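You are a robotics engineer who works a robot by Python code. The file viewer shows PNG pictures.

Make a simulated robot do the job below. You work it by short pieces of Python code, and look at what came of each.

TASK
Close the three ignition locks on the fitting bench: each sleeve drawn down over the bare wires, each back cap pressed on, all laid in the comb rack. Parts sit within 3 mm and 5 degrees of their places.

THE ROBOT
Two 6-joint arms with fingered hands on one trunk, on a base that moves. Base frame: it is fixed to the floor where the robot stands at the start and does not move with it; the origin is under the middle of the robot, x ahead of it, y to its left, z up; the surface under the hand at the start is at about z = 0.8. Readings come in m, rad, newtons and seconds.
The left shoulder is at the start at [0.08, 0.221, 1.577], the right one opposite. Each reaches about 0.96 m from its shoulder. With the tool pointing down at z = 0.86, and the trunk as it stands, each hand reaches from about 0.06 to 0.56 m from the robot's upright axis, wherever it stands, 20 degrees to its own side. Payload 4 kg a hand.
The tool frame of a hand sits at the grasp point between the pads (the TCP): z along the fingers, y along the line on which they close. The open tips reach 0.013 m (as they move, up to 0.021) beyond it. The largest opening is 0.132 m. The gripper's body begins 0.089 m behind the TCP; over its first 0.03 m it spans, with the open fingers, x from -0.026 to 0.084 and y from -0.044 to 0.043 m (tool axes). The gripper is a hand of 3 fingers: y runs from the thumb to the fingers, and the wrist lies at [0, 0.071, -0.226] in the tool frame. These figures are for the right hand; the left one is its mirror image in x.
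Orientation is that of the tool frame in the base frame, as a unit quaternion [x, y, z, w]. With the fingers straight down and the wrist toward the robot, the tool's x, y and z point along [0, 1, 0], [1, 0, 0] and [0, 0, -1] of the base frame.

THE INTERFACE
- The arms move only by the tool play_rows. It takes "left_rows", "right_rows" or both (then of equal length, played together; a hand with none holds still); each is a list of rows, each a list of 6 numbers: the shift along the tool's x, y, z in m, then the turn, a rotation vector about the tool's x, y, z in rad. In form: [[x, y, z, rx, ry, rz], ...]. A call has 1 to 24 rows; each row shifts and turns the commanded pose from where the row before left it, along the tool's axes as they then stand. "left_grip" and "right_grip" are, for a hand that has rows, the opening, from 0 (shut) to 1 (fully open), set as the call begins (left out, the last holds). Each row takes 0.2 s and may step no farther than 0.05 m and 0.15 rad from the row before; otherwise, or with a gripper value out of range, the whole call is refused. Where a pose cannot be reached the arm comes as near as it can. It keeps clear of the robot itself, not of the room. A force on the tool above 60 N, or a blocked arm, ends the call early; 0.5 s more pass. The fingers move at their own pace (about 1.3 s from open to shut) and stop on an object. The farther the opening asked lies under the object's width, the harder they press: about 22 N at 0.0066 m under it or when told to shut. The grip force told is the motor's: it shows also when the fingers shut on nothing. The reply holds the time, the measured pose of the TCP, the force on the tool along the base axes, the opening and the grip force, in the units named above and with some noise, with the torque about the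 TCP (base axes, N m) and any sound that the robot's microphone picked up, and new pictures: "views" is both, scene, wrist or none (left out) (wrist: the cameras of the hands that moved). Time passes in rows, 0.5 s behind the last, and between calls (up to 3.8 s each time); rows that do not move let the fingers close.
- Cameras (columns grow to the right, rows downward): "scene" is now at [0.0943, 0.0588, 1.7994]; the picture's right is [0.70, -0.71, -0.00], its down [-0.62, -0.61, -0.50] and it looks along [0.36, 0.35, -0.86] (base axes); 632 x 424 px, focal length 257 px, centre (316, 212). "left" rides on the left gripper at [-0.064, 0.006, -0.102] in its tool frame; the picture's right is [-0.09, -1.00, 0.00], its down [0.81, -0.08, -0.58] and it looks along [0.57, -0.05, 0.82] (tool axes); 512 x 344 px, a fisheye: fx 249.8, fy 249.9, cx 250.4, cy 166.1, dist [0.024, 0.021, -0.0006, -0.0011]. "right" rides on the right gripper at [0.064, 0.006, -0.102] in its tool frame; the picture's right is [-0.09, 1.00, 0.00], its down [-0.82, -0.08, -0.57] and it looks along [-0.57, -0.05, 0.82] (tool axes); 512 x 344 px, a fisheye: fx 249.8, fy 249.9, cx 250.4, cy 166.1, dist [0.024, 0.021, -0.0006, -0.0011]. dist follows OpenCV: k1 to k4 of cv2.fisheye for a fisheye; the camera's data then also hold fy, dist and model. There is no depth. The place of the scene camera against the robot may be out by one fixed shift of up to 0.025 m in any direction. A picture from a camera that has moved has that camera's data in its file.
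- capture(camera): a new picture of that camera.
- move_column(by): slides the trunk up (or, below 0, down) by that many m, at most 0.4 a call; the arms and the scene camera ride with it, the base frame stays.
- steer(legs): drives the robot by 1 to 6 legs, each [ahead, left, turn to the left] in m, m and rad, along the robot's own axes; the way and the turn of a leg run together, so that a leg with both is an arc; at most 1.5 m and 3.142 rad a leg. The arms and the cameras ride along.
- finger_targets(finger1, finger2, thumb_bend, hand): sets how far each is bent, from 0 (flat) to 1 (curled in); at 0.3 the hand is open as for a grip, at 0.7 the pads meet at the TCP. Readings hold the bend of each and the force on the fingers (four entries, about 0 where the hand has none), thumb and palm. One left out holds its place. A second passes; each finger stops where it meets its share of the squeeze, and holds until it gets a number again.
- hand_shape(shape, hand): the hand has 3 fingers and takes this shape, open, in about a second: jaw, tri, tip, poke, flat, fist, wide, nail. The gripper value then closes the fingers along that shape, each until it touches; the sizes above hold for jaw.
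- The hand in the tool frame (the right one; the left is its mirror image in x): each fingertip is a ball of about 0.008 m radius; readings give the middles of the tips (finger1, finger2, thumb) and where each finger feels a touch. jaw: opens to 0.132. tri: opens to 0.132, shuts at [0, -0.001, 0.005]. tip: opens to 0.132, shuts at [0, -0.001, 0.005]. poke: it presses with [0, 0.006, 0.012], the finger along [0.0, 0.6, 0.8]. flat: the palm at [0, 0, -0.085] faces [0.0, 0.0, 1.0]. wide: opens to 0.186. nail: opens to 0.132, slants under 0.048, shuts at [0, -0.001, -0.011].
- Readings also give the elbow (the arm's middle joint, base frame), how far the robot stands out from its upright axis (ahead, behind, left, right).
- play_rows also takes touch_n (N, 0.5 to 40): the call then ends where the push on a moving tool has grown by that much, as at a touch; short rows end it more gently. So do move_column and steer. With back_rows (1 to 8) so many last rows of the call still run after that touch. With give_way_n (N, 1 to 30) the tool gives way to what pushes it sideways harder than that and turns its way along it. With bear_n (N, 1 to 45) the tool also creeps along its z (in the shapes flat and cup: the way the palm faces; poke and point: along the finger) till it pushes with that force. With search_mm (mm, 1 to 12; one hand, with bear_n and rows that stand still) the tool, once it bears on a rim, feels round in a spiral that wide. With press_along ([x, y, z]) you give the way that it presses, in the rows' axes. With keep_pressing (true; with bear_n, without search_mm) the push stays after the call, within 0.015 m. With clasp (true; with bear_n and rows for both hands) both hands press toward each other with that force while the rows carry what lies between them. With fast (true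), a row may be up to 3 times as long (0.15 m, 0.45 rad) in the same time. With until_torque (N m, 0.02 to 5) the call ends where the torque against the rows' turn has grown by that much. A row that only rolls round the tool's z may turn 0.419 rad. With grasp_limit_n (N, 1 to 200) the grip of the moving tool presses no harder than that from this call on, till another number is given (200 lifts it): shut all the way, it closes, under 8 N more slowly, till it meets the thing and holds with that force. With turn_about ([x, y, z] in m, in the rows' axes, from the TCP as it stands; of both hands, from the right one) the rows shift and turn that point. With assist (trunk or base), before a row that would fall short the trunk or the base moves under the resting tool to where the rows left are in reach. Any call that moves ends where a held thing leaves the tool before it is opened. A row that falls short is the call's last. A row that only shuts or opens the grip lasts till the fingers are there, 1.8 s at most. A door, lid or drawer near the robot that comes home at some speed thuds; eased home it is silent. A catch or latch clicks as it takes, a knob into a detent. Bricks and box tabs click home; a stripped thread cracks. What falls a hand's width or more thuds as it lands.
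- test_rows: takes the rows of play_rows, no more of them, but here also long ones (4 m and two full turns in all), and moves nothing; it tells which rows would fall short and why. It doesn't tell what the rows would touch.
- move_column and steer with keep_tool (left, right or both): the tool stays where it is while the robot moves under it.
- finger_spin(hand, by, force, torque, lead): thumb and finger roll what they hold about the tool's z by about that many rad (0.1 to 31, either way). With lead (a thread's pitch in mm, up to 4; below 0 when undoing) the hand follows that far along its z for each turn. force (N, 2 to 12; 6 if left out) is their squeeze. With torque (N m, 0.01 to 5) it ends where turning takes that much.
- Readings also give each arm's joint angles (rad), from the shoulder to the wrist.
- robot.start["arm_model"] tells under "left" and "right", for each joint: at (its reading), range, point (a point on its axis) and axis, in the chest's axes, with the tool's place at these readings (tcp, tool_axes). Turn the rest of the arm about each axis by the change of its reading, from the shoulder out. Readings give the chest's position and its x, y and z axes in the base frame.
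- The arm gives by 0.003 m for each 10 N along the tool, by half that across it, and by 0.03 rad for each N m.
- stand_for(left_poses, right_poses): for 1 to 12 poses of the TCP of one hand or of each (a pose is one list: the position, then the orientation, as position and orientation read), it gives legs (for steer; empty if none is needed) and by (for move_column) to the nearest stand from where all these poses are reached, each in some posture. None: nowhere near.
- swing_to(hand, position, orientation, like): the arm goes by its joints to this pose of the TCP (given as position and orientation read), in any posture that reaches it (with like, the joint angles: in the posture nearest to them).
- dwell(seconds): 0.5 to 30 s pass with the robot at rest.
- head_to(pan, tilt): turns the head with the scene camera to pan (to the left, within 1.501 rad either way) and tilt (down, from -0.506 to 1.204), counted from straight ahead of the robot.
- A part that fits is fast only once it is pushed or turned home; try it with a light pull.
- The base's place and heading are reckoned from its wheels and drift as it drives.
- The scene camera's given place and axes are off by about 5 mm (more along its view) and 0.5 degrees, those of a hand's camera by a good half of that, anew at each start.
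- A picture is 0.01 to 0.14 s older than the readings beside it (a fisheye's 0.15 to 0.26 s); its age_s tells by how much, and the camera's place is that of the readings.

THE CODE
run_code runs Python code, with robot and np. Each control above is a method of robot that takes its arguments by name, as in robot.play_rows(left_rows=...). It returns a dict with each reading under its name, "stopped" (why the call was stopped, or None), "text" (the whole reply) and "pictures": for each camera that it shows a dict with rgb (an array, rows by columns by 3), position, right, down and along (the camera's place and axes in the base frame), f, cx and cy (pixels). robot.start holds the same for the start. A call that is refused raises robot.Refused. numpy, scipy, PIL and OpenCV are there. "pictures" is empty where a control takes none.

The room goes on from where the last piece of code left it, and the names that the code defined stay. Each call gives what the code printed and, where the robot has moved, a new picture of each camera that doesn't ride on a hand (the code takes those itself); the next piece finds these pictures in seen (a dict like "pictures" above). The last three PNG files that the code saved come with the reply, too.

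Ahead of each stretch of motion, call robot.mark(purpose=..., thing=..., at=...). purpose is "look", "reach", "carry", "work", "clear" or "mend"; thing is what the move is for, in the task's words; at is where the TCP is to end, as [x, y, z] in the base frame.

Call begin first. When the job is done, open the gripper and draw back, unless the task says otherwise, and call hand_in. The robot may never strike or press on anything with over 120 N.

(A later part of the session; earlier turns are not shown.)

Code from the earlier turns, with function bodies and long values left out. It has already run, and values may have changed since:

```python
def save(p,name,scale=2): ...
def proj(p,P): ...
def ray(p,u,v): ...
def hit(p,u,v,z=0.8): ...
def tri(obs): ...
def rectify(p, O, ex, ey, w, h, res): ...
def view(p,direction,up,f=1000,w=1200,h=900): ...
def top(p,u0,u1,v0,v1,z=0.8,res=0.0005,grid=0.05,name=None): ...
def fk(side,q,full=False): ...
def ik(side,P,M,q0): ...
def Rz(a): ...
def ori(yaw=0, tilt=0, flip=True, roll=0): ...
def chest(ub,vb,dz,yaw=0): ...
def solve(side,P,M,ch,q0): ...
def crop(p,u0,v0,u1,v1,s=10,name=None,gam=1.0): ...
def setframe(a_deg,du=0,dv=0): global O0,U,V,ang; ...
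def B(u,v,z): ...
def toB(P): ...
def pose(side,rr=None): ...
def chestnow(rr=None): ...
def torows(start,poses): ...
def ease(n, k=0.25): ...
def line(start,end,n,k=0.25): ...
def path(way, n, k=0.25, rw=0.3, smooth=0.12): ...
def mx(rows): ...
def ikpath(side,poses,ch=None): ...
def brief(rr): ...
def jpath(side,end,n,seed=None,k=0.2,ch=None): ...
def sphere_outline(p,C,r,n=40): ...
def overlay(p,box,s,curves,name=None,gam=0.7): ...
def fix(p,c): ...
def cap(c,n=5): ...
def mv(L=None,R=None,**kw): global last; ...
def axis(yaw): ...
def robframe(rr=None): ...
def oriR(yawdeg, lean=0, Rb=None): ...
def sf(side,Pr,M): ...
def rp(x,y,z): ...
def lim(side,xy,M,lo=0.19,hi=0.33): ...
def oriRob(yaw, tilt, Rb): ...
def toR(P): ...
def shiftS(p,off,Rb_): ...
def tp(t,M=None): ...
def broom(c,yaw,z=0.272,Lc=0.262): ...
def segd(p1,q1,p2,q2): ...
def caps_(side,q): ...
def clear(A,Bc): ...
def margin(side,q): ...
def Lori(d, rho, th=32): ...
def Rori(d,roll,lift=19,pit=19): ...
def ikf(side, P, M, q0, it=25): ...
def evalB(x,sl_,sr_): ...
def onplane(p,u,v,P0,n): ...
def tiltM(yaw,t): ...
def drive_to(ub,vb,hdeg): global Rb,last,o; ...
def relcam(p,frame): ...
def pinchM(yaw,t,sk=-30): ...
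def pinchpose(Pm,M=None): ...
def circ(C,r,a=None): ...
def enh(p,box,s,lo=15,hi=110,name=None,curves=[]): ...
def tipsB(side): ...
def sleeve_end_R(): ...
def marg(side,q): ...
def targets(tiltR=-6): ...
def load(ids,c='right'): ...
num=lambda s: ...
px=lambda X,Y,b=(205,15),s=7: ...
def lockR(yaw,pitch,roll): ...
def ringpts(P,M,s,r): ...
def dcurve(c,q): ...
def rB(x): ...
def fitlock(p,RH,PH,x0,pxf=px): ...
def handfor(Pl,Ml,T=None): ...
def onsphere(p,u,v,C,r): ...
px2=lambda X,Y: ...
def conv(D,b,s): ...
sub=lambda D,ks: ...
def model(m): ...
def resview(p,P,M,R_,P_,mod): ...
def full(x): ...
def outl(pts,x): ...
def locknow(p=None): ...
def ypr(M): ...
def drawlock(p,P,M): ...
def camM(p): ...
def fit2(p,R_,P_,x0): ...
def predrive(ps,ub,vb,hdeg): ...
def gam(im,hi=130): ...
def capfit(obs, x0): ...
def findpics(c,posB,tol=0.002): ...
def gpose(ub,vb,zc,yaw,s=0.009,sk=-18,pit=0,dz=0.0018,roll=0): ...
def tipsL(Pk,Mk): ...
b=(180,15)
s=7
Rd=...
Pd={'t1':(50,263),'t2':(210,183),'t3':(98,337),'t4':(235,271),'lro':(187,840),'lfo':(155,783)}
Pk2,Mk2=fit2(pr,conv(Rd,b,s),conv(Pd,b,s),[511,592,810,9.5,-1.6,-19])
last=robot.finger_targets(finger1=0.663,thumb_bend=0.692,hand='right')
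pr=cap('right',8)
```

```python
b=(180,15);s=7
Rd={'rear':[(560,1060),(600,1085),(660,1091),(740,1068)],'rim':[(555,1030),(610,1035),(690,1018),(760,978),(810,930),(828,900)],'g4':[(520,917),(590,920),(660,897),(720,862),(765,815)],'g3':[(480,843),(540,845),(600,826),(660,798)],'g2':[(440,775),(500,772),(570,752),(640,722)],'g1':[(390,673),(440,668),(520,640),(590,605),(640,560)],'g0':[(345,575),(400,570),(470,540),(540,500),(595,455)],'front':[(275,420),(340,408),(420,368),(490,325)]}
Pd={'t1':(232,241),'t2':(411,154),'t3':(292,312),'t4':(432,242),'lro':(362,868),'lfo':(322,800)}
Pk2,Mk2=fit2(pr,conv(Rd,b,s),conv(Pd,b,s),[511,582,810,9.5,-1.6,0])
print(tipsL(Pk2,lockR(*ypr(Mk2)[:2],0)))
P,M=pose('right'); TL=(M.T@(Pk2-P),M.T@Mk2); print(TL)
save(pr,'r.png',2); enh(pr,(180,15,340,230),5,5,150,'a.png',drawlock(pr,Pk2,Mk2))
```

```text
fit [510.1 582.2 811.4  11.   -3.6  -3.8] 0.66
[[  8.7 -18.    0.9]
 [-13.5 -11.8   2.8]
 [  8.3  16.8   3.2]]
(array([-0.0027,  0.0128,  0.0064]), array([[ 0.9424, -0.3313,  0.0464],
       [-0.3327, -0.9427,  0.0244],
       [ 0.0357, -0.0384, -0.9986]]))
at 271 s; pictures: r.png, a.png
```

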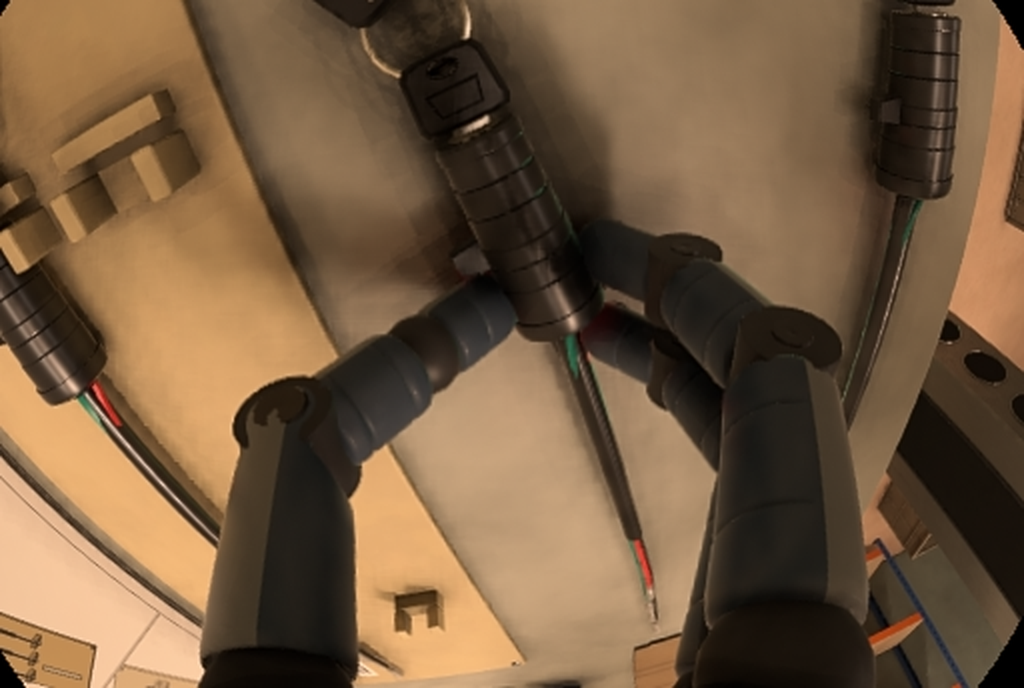

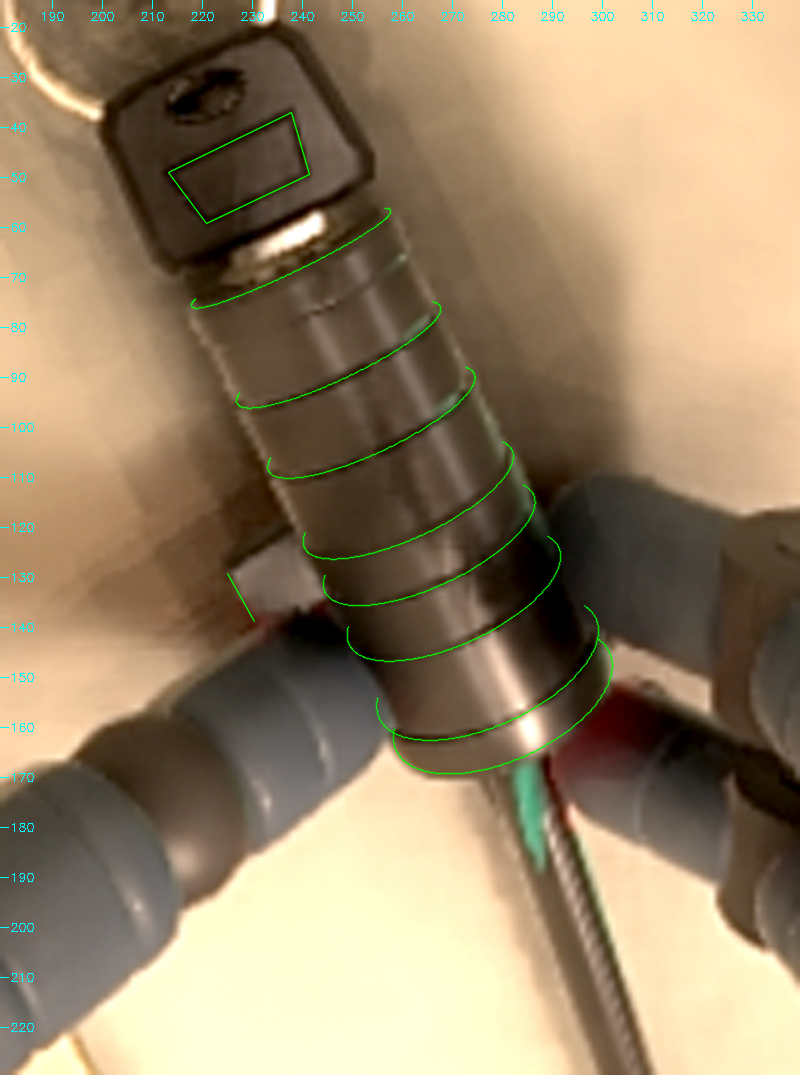

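```python
w0=pose('right')
w1=handfor(B(0.511,0.584,0.85),lockR(10,-5,-3.8))
w2=handfor(B(0.515,0.61,0.905),lockR(8,-9,-3.5))
w3=handfor(B(0.533,0.776,0.905),lockR(0,-9,-3.5))
pp=path([w0,w1,w2,w3],22,smooth=0.08); print(mx(torows(w0,pp))); q=ikpath('right',pp); print(np.round(q[::3],2), q[:,-1].max())
robot.mark(purpose='carry',thing='lock 2',at=[float(x) for x in w3[0]])
mv(R=pp); print(last['right_bend'])
pr=cap('right',8); save(pr,'r.png',2); Pk,Mk=locknow(); enh(pr,(180,15,340,230),5,5,150,'a.png',drawlock(pr,Pk,Mk))
```

```text
(22, np.float64(0.0147), np.float64(0.019))
[[ 0.63  0.17  0.    1.62  0.29 -1.27  2.6   0.  ]
 [ 0.63  0.19  0.    1.67  0.29 -1.35  2.64  0.  ]
 [ 0.63  0.27  0.    1.68  0.3  -1.46  2.71  0.  ]
 [ 0.61  0.36  0.    1.62  0.29 -1.49  2.78  0.  ]
 [ 0.57  0.46  0.    1.46  0.26 -1.41  2.83  0.  ]
 [ 0.53  0.57  0.    1.29  0.22 -1.33  2.89  0.  ]
 [ 0.5   0.68  0.    1.09  0.19 -1.24  2.93  0.  ]
 [ 0.48  0.74  0.    0.98  0.18 -1.18  2.95  0.  ]] 1.2183247121201607e-08
stopped: None clock 275.8
left B [0.0026, 0.4989, 0.9599] F [-0.6  0.5 -0.1] T [0. 0. 0.] gap 0.0661 grip 0.1 ff [0.1, 0.1, 0.1, 0.0, 0.0, 0.0] 
   q [-0.768, -0.087, 0.0, 2.339, -0.511, -1.719, -2.496] tips [[-0.0125, 0.0417, 0.001], [0.0119, 0.0405, 0.0009], [-0.0008, -0.0426, 0.0003]]
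right B [0.5418, 0.7879, 0.9096] F [-0.3  0.7 -0.7] T [0.   0.   0.02] gap 0.0189 grip 11.2 ff [11.4, 0.3, 0.0, 0.0, 11.6, 0.1] 
   q [0.49, 0.731, 0.0, 1.011, 0.185, -1.201, 2.957] tips [[0.0115, 0.0269, 0.0077], [-0.0114, 0.0286, 0.0044], [0.0001, -0.0043, 0.0022]]
right_touch : [[0.0095, 0.0226, 0.0075], None, [0.0021, 0.0011, 0.0043]]
right joints allow a turn about the tool's z of : [0.0, -1.047]
[0.58, 0.58, 0.74]
at 276 s; pictures: scene, r.png, a.png
```

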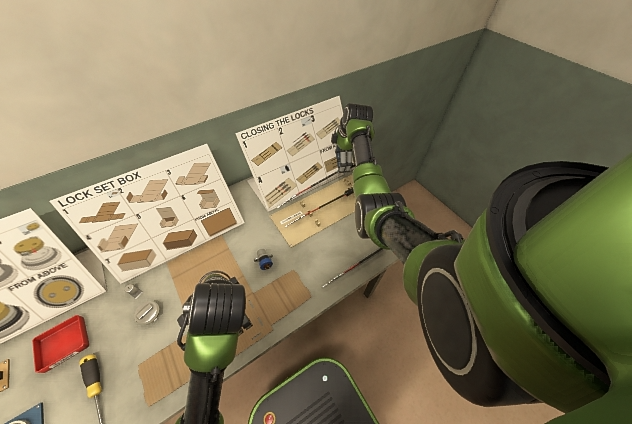

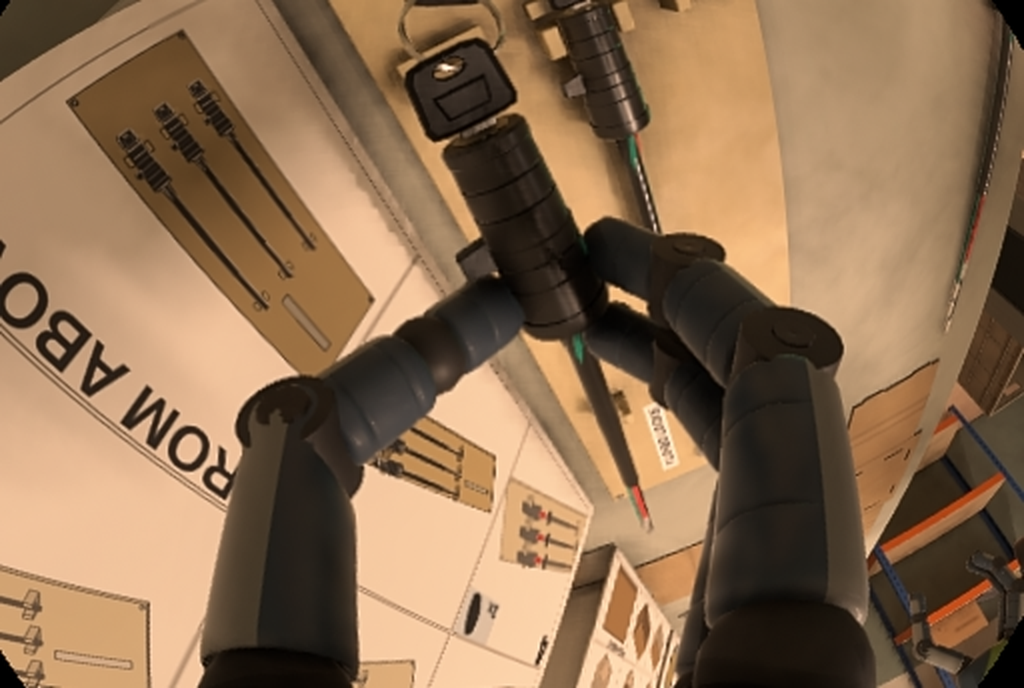

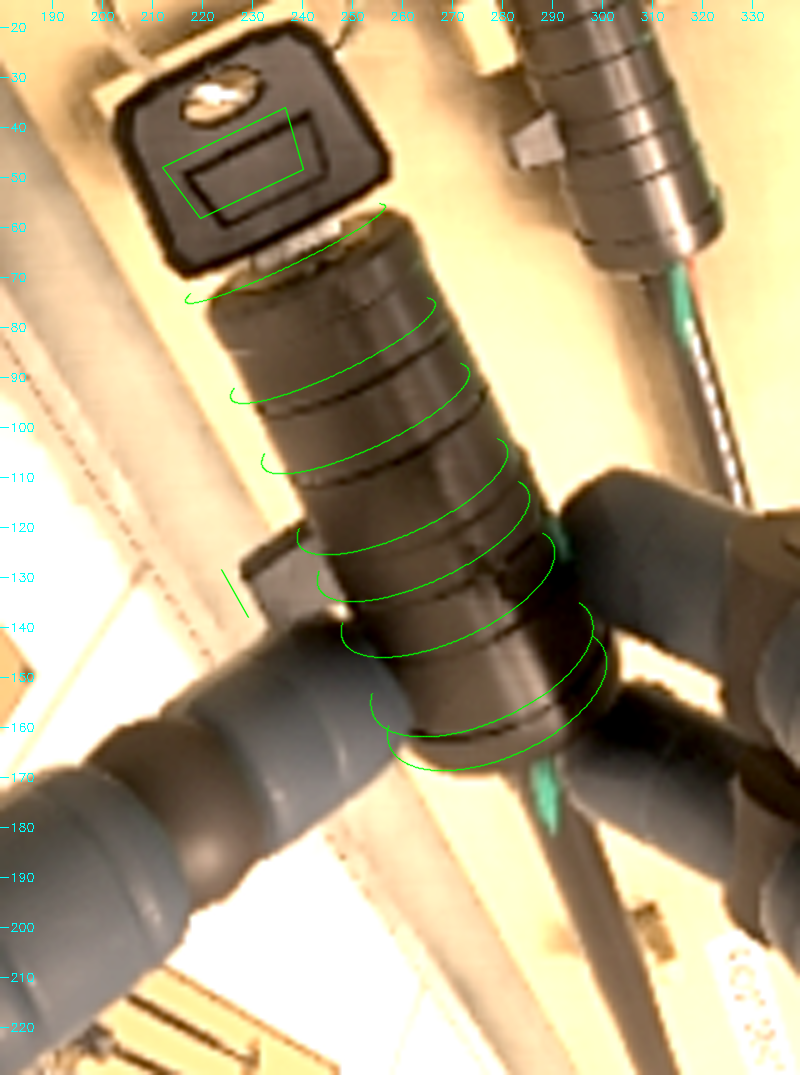

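```python
pr_h2=pr
enh(pr,(30,10,150,130),8,20,200,'b.png')
enh(pr,(180,15,310,180),7,5,130,'a.png')
enh(pr,(240,0,360,90),9,5,230,'c.png')
```

```text
at 276 s; pictures: b.png, a.png, c.png
```

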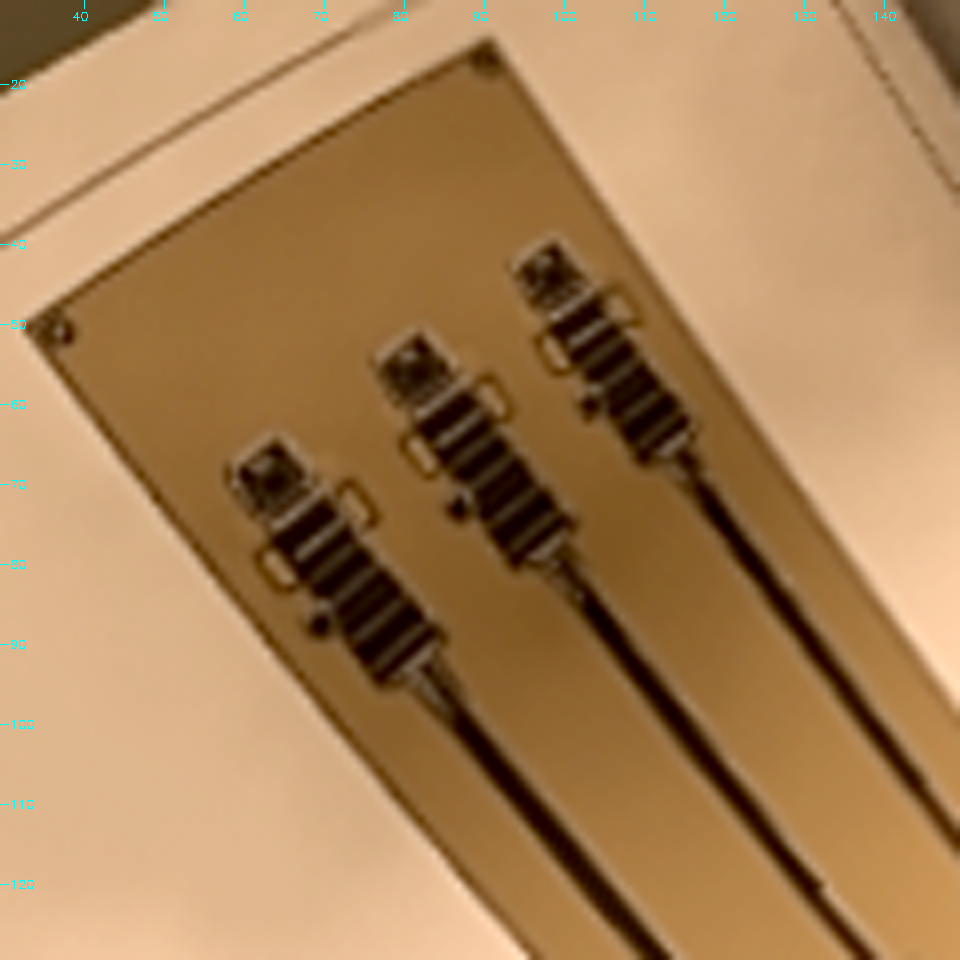

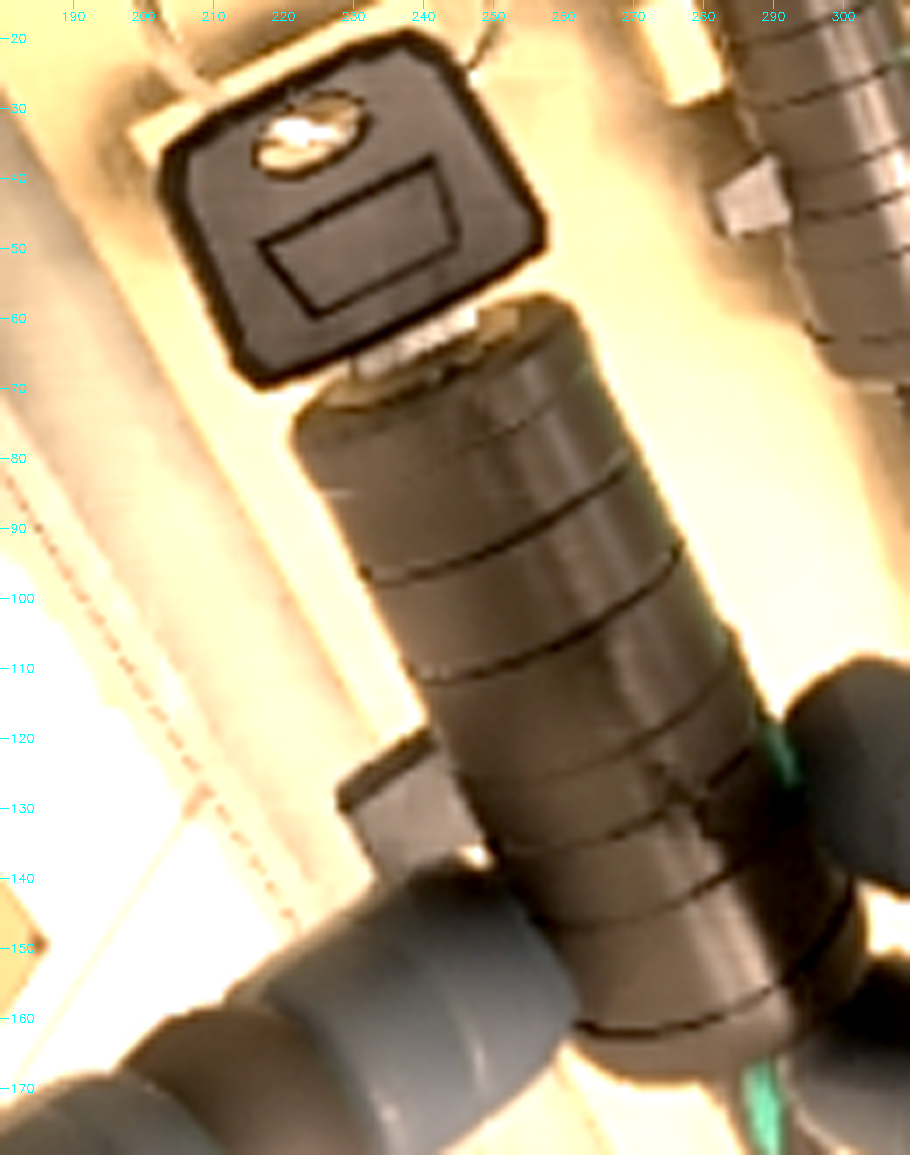

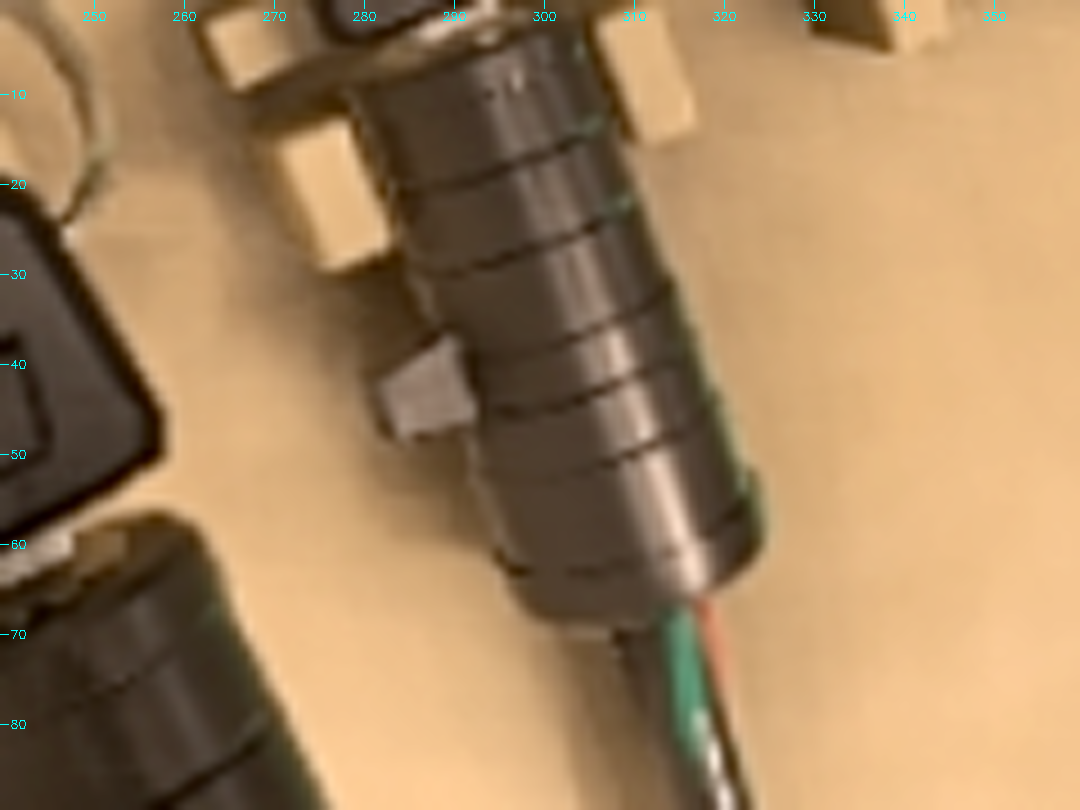

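```python
b=(180,15);s=7
Rd={'rear':[(585,1058),(630,1080),(690,1085),(750,1068)],'rim':[(585,1028),(640,1034),(710,1020),(780,985),(830,935),(852,895)],'g4':[(550,925),(610,926),(680,903),(740,868)],'g3':[(510,853),(570,851),(630,830),(700,790),(745,755)],'g2':[(470,785),(530,783),(600,760),(670,725)],'g1':[(420,680),(470,680),(550,653),(620,613),(672,560)],'g0':[(370,578),(420,579),(490,552),(560,513),(620,470)],'front':[(310,438),(370,415),(450,380),(520,345),(560,315)]}
Pd={'t1':(260,243),'t2':(436,158),'t3':(320,317),'t4':(459,246),'lro':(381,876),'lfo':(345,810)}
Pk,Mk=locknow(); print(np.round(toB(Pk),4),ypr(Mk))
Pk2,Mk2=fit2(pr,conv(Rd,b,s),conv(Pd,b,s),[533,776,905,0,-9,-3])
P,M=pose('right'); TL=(M.T@(Pk2-P),M.T@Mk2); print(TL)
b=(240,0);s=9
Rd={'rear':[(520,603),(560,624),(620,625),(720,588),(758,548)],'rim':[(510,568),(560,574),(620,568),(730,525)],'g4':[(520,477),(580,472),(660,443),(705,415)],'g3':[(490,413),(550,410),(600,392),(675,350)],'g2':[(480,365),(540,358),(600,335),(660,295)],'g1':[(440,273),(500,262),(560,238),(615,210)],'g0':[(405,195),(470,184),(530,158),(585,130)],'front':[(360,93),(420,78),(480,52),(545,28)]}
Pd={'lro':(400,440),'lfo':(380,391)}
Pk3,Mk3=fit2(pr,conv(Rd,b,s),conv(Pd,b,s),[533,726,816,0,0,0])
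for nm,q in {'postL':[(277,143),(343,118),(390,255),(328,273)],'postR':[(592,22),(660,5),(697,125),(640,147)]}.items():
    print(nm,[np.round(toB(hit(pr,*px(*x,b,s),0.820))[:2],4).tolist() for x in q])
top(pr,0.22,0.66,0.66,0.86,0.8235,0.0004,0.02,'a.png')
enh(pr,(280,170,350,280),10,20,220,'b.png')
ps=cap('scene',8); enh(ps,(270,150,370,250),10,20,220,'c.png')
```

```text
[0.5344 0.7762 0.9053] [-0.4 -9.4 -3.6]
fit [533.1 774.5 904.8  -0.1  -6.8   0.1] 0.45
(array([-0.0033,  0.0148,  0.0072]), array([[ 0.9429, -0.3321,  0.026 ],
       [-0.333 , -0.9376,  0.1004],
       [-0.009 , -0.1033, -0.9946]]))
fit [534.3 723.4 814.5   0.2  -3.1   3.7] 0.45
postL [[0.5828, 0.7414], [0.5826, 0.7357], [0.5706, 0.7364], [0.5712, 0.7417]]
postR [[0.5824, 0.7138], [0.5818, 0.7078], [0.5712, 0.7081], [0.5712, 0.7135]]
at 276 s; pictures: a.png, b.png, c.png
```

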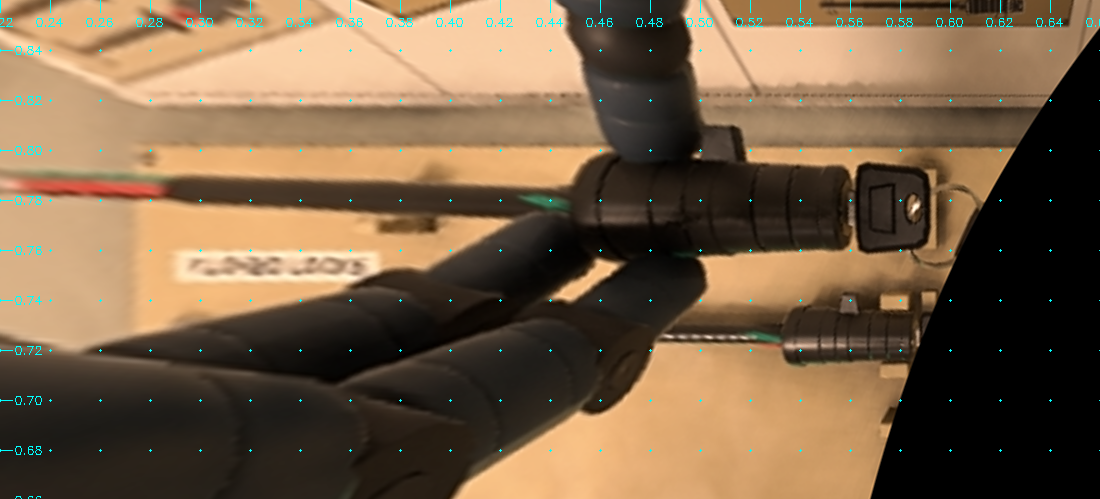

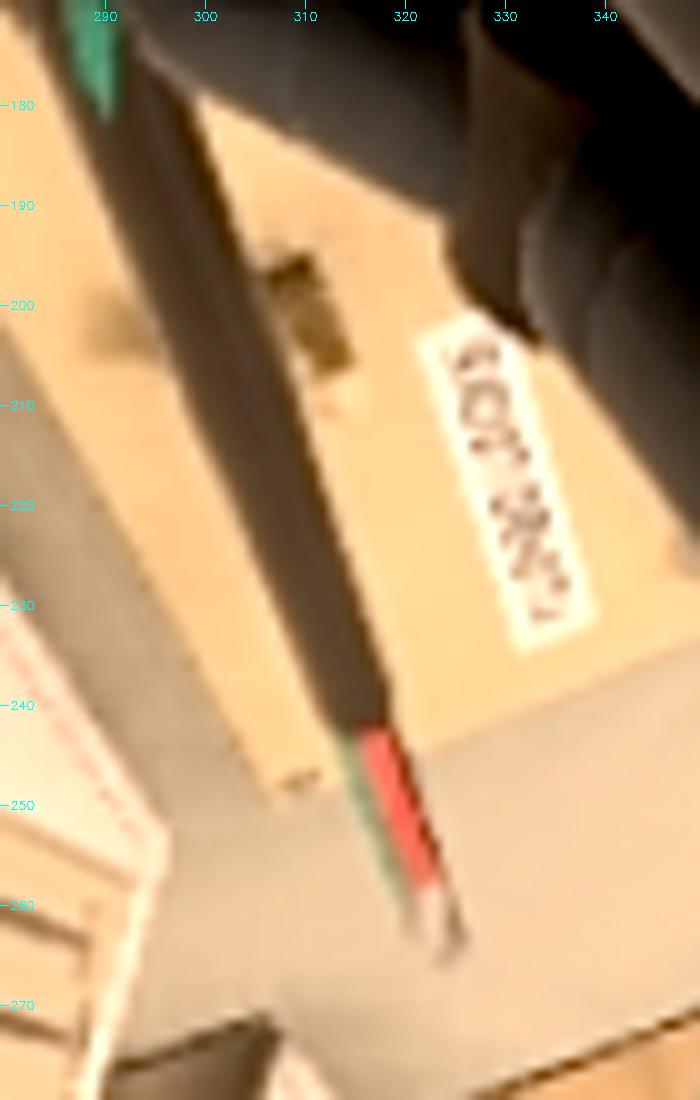

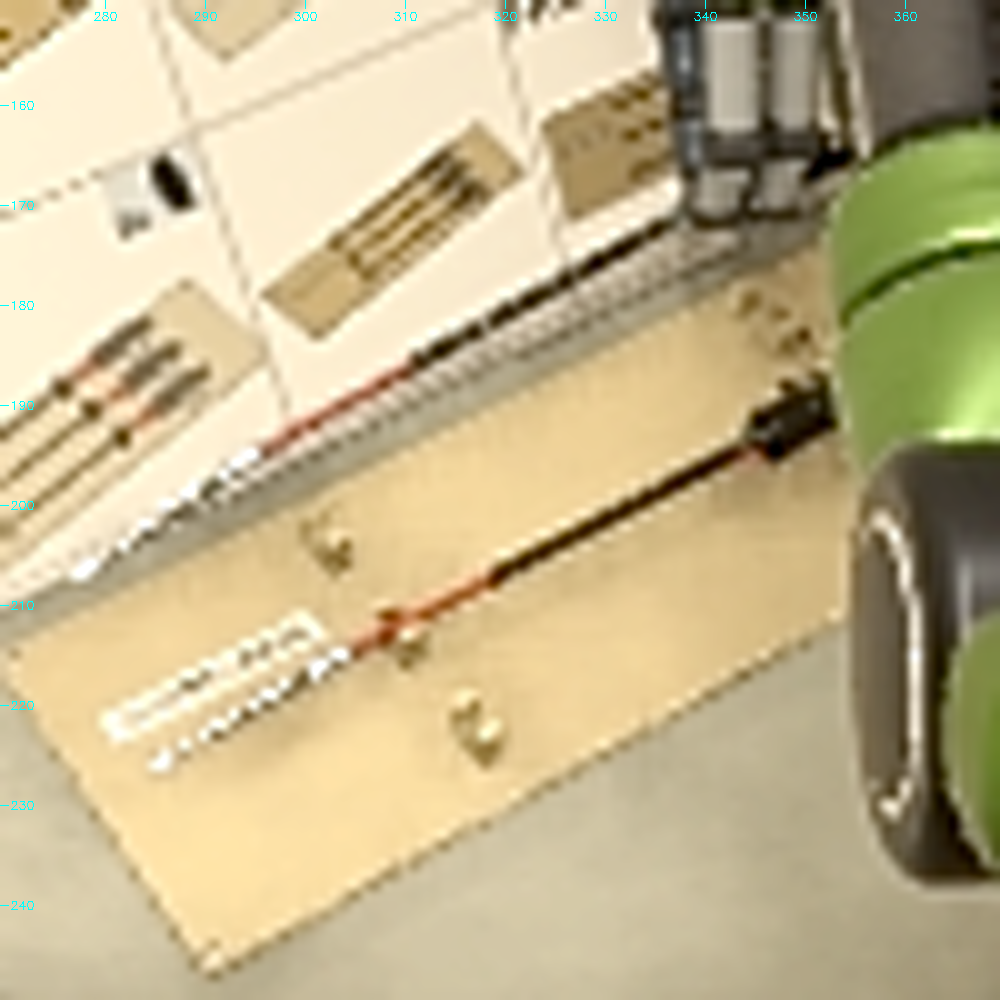

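```python
print('cam',np.round(toB(pr['position']),4))
for nm,a,c in [('sleeve end',(315.5,242.5),(310.5,186)),('red end',(321.5,258.5),(296,194.3)),('tip',(324,265),(277,207))]:
    X,e=tri([(pr,*a),(ps,*c)]); print(nm,np.round(toB(X),4),e)
print('fork R post base',np.round(toB(hit(pr,308,195,0.804)),4),'top',np.round(toB(hit(pr,312.5,206.5,0.8235)),4), 'inner',np.round(toB(hit(pr,310.3,207.3,0.8235)),4),'outer',np.round(toB(hit(pr,314.5,205.8,0.8235)),4))
# board edges for yaw
print([np.round(toB(hit(pr,*q,0.804)),4) for q in [(306.5,250),(280,203),(349,232.5)]])
top(pr,0.22,0.66,0.62,0.86,0.804,0.0004,0.02,'a.png')
```

```text
cam [0.6147 0.7714 1.0044]
sleeve end [0.3952 0.7807 0.883 ] [array([ 0. , -0.1]), array([-0., -0.])]
red end [0.3334 0.7835 0.8729] [array([-0.2,  0.2]), array([0.1, 0.1])]
tip [0.2535 0.7876 0.8481] [array([-0.6,  0.8]), array([0.3, 0.3])]
fork R post base [0.3719 0.7698 0.804 ] top [0.3723 0.7701 0.8235] inner [0.3725 0.7729 0.8235] outer [0.372  0.7676 0.8235]
[array([0.2395, 0.8058, 0.804 ]), array([0.3786, 0.8055, 0.804 ]), array([0.2393, 0.7299, 0.804 ])]
at 276 s; pictures: a.png
```

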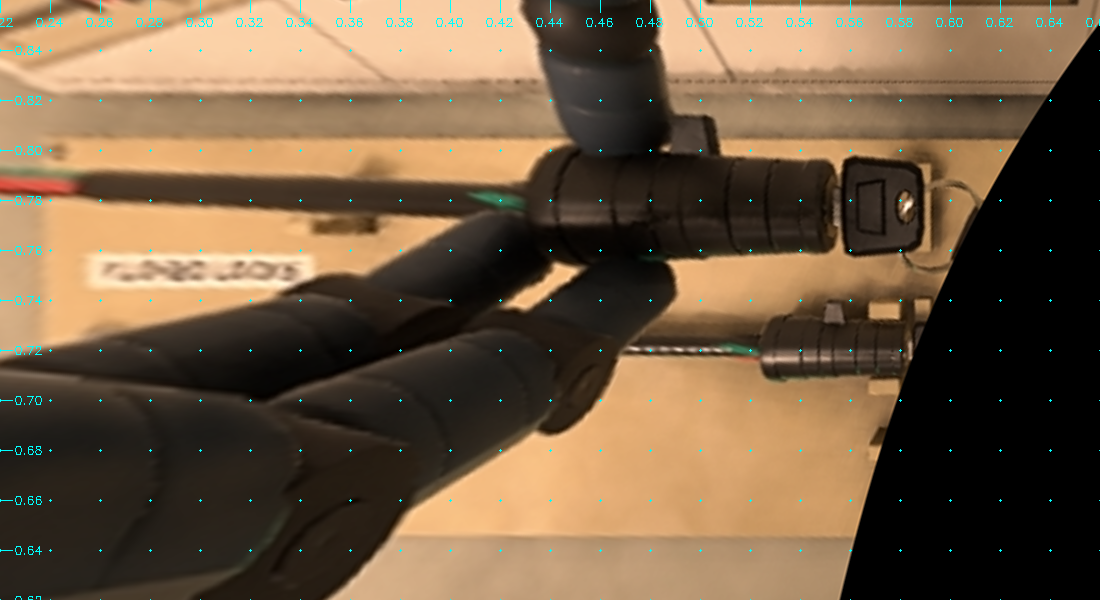

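```python
w0=pose('right')
w1=handfor(B(0.5335,0.7768,0.88),lockR(1.9,-6.8,-3))
w2=handfor(B(0.5335,0.7768,0.855),lockR(1.9,-6.8,-3))
w3=handfor(B(0.5335,0.7768,0.837),lockR(1.9,-4,-3))
pp=path([w0,w1,w2,w3],12,smooth=0.08); print(mx(torows(w0,pp))); q=ikpath('right',pp); print(np.round(q[::3],2), q[:,-1].max(), ypr(w3[1]@np.diag([1,-1,-1])))
robot.mark(purpose='carry',thing='lock 2',at=[float(x) for x in w3[0]])
mv(R=pp,touch_n=4); print(last['right_bend'])
pr=cap('right',8); save(pr,'r.png',2); Pk,Mk=locknow(); print(np.round(toB(Pk),4),ypr(Mk)); enh(pr,(180,15,340,230),5,5,150,'a.png',drawlock(pr,Pk,Mk))
enh(pr,(280,200,360,320),9,20,220,'b.png')
```

```text
(12, np.float64(0.0069), np.float64(0.018))
[[ 0.49  0.75  0.    0.97  0.18 -1.18  2.96  0.  ]
 [ 0.48  0.79  0.    0.84  0.18 -1.14  2.92  0.  ]
 [ 0.48  0.81  0.    0.74  0.18 -1.07  2.9   0.  ]
 [ 0.47  0.81  0.    0.69  0.16 -1.    2.9   0.  ]] 1.179679191748189e-08 [-17.4  -1.3  -9.9]
stopped: None clock 279.3
left B [0.0027, 0.499, 0.9599] F [-1.   0.9 -0.6] T [ 0.01 -0.01 -0.01] gap 0.0661 grip 0.1 ff [0.0, 0.0, 0.0, 0.0, 0.1, 0.0] 
   q [-0.768, -0.087, 0.0, 2.339, -0.511, -1.719, -2.496] tips [[-0.0125, 0.0417, 0.001], [0.0119, 0.0405, 0.0009], [-0.0008, -0.0426, 0.0003]]
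right B [0.5427, 0.7921, 0.8412] F [-0.2 -0.3 -0.2] T [ 0.03 -0.02 -0.02] gap 0.0189 grip 11.8 ff [11.1, 0.7, 0.1, 0.1, 11.3, 0.1] 
   q [0.464, 0.785, 0.0, 0.717, 0.147, -0.988, 2.894] tips [[0.0115, 0.0269, 0.0077], [-0.0114, 0.0286, 0.0044], [0.0001, -0.0043, 0.0022]]
right_touch : [[0.0096, 0.0218, 0.0081], [-0.014, 0.022, 0.0077], [0.0023, 0.0012, 0.0043]]
right joints allow a turn about the tool's z of : [0.0, -0.524]
[0.58, 0.58, 0.74]
[0.5348 0.7781 0.8366] [ 2.2 -3.9 -2.7]
at 279 s; pictures: scene, r.png, a.png, b.png
```

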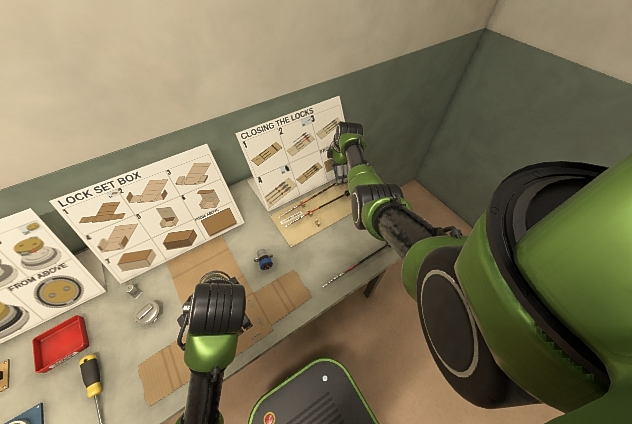

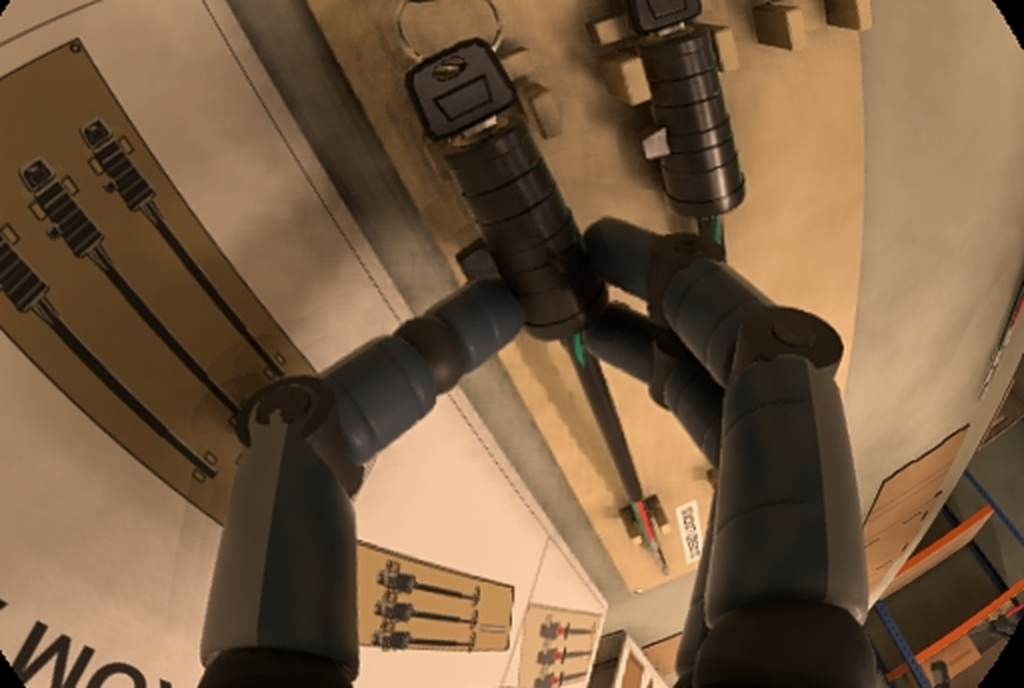

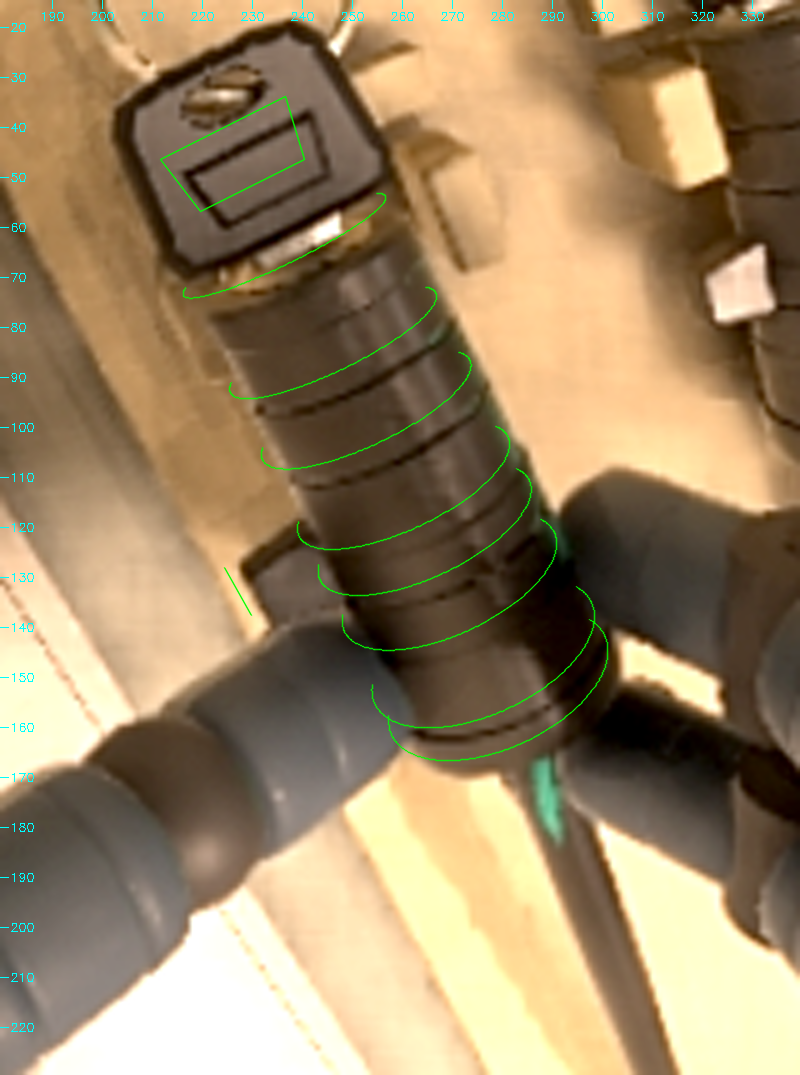

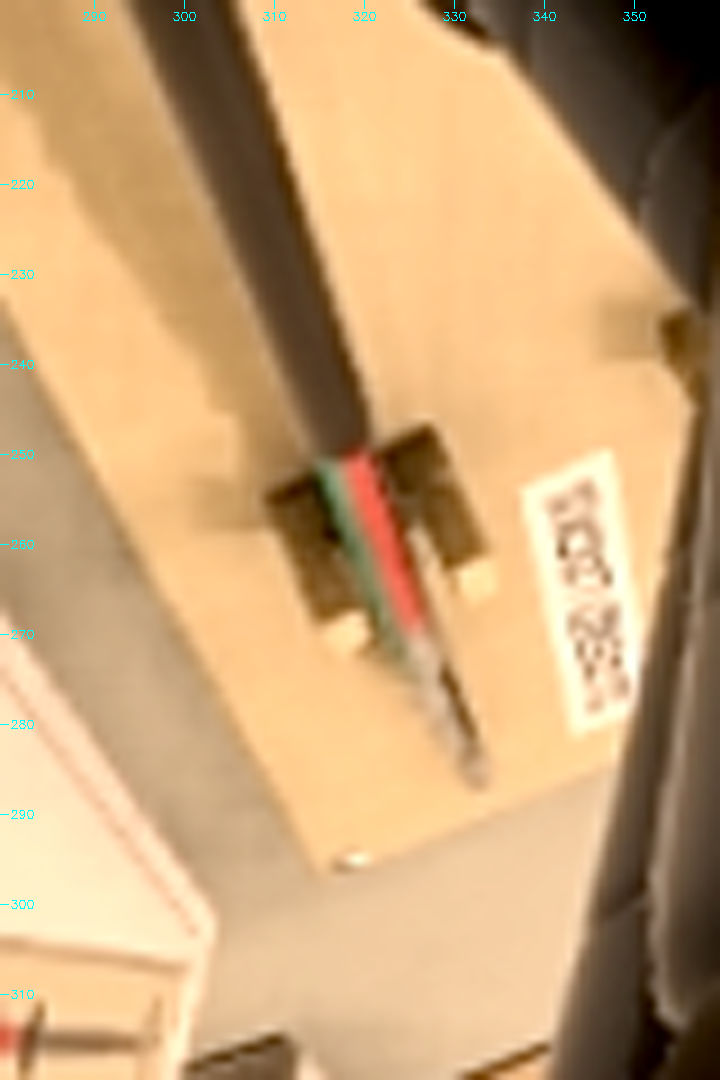

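```python
Mc=camM(pr_h2); TCk=(Mc.T@(Pk2-pr_h2['position']),Mc.T@Mk2)
def lockcam(p): Mc=camM(p); return p['position']+Mc@TCk[0],Mc@TCk[1]
Pk,Mk=lockcam(pr); print(np.round(toB(Pk),4),ypr(Mk)); pr_l2=pr
enh(pr,(245,0,385,120),7,10,200,'a.png',drawlock(pr,Pk,Mk)[:1]+drawlock(pr,Pk3,Mk3))
top(pr,0.52,0.62,0.66,0.81,0.82,0.00015,0.01,'b.png')
```

```text
[0.5327 0.7769 0.8369] [ 2.1 -4.  -2.9]
at 279 s; pictures: a.png, b.png
```

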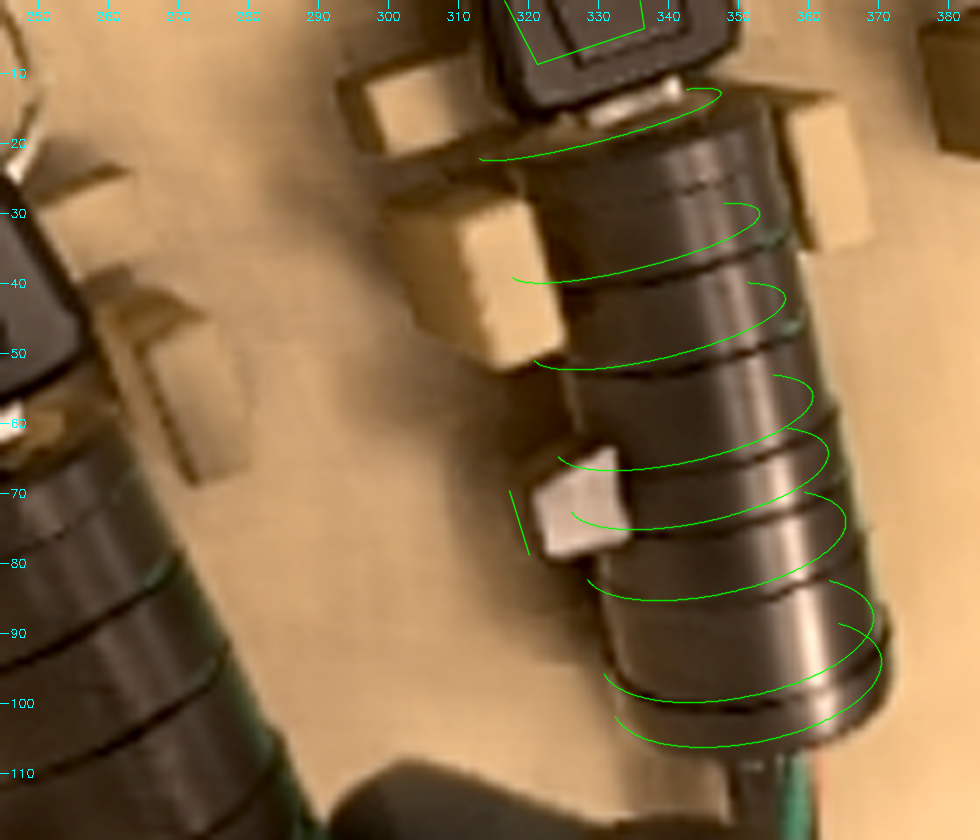

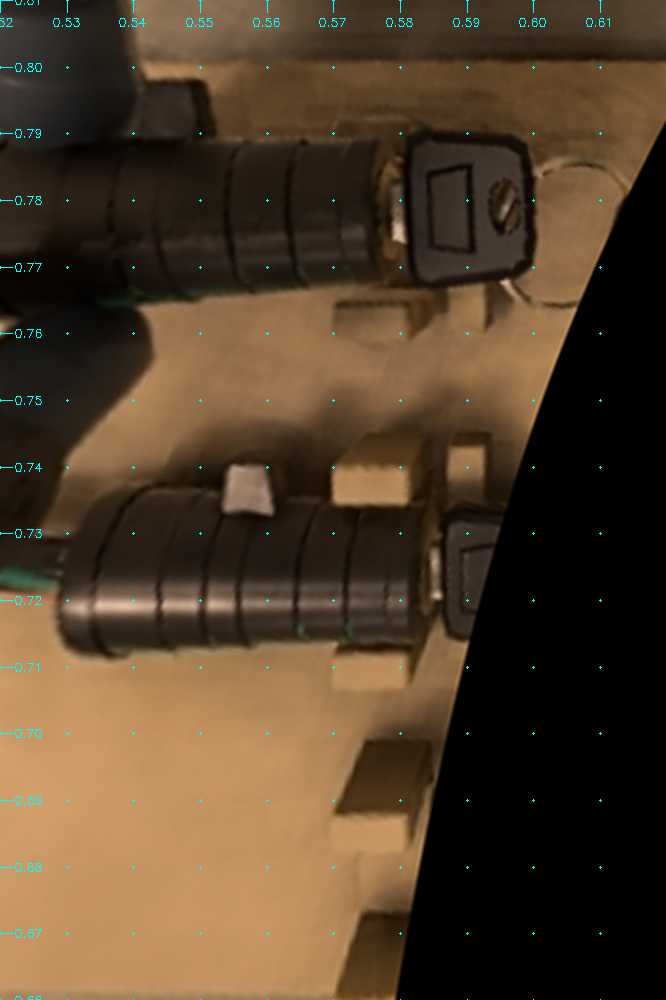

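```python
P,M=pose('right'); TL=(M.T@(Pk-P),M.T@Mk)
w0=(P,M)
w1=handfor(B(0.533,0.7753,0.832),lockR(0,-2.5,-3.5))
w2=handfor(B(0.533,0.7753,0.8155),lockR(0,-1.5,-3.5))
print(np.round([toB(w2[0]+w2[1]@np.array(t)) for t in last['right_fingertips']],4))
pp=line(w0,w1,3)+line(w1,w2,6); print(mx(torows(w0,pp))); q=ikpath('right',pp); print(np.round(q[::3],2), q[:,-1].max())
robot.mark(purpose='carry',thing='lock 2',at=[float(x) for x in w2[0]])
mv(R=pp,touch_n=3); print(last['right_bend'])
pr=cap('right',8); save(pr,'r.png',2); Pk,Mk=lockcam(pr); print(np.round(toB(Pk),4),ypr(Mk)); enh(pr,(180,15,340,200),6,5,150,'a.png',drawlock(pr,Pk,Mk))
top(pr,0.52,0.62,0.66,0.81,0.82,0.00015,0.01,'b.png')
```

```text
[[0.5451 0.7601 0.8172]
 [0.523  0.7666 0.8202]
 [0.5447 0.7938 0.8173]]
(9, np.float64(0.0033), np.float64(0.018))
[[ 0.46  0.81  0.    0.67  0.13 -0.96  2.91  0.  ]
 [ 0.45  0.8   0.    0.67  0.09 -0.94  2.95  0.  ]
 [ 0.45  0.81  0.    0.62  0.08 -0.9   2.95  0.  ]] 5.279570588941044e-08
stopped: None clock 281.4
left B [0.0027, 0.499, 0.96] F [1.  0.4 0.8] T [-0.01  0.    0.01] gap 0.0661 grip 0.1 ff [0.1, 0.0, 0.0, 0.0, 0.0, 0.0] 
   q [-0.768, -0.087, 0.0, 2.339, -0.511, -1.719, -2.496] tips [[-0.0125, 0.0417, 0.001], [0.0119, 0.0405, 0.0009], [-0.0008, -0.0426, 0.0003]]
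right B [0.5423, 0.7901, 0.8204] F [-0.6  0.9 -1.5] T [0.02 0.01 0.04] gap 0.0189 grip 13.1 ff [11.8, 1.0, 0.0, 0.0, 13.3, 0.1] 
   q [0.449, 0.785, 0.0, 0.658, 0.075, -0.911, 2.951] tips [[0.0123, 0.0257, 0.0096], [-0.0114, 0.0286, 0.0044], [-0.0003, -0.0046, 0.0015]]
right_touch : [[0.0096, 0.0223, 0.0057], [-0.0141, 0.0216, 0.0061], [0.0022, 0.0018, 0.0022]]
right joints allow a turn about the tool's z of : [0.0, -0.524]
[0.58, 0.58, 0.73]
[0.535  0.7759 0.8159] [ 0.1 -1.5 -3.6]
at 281 s; pictures: scene, r.png, a.png, b.png
```

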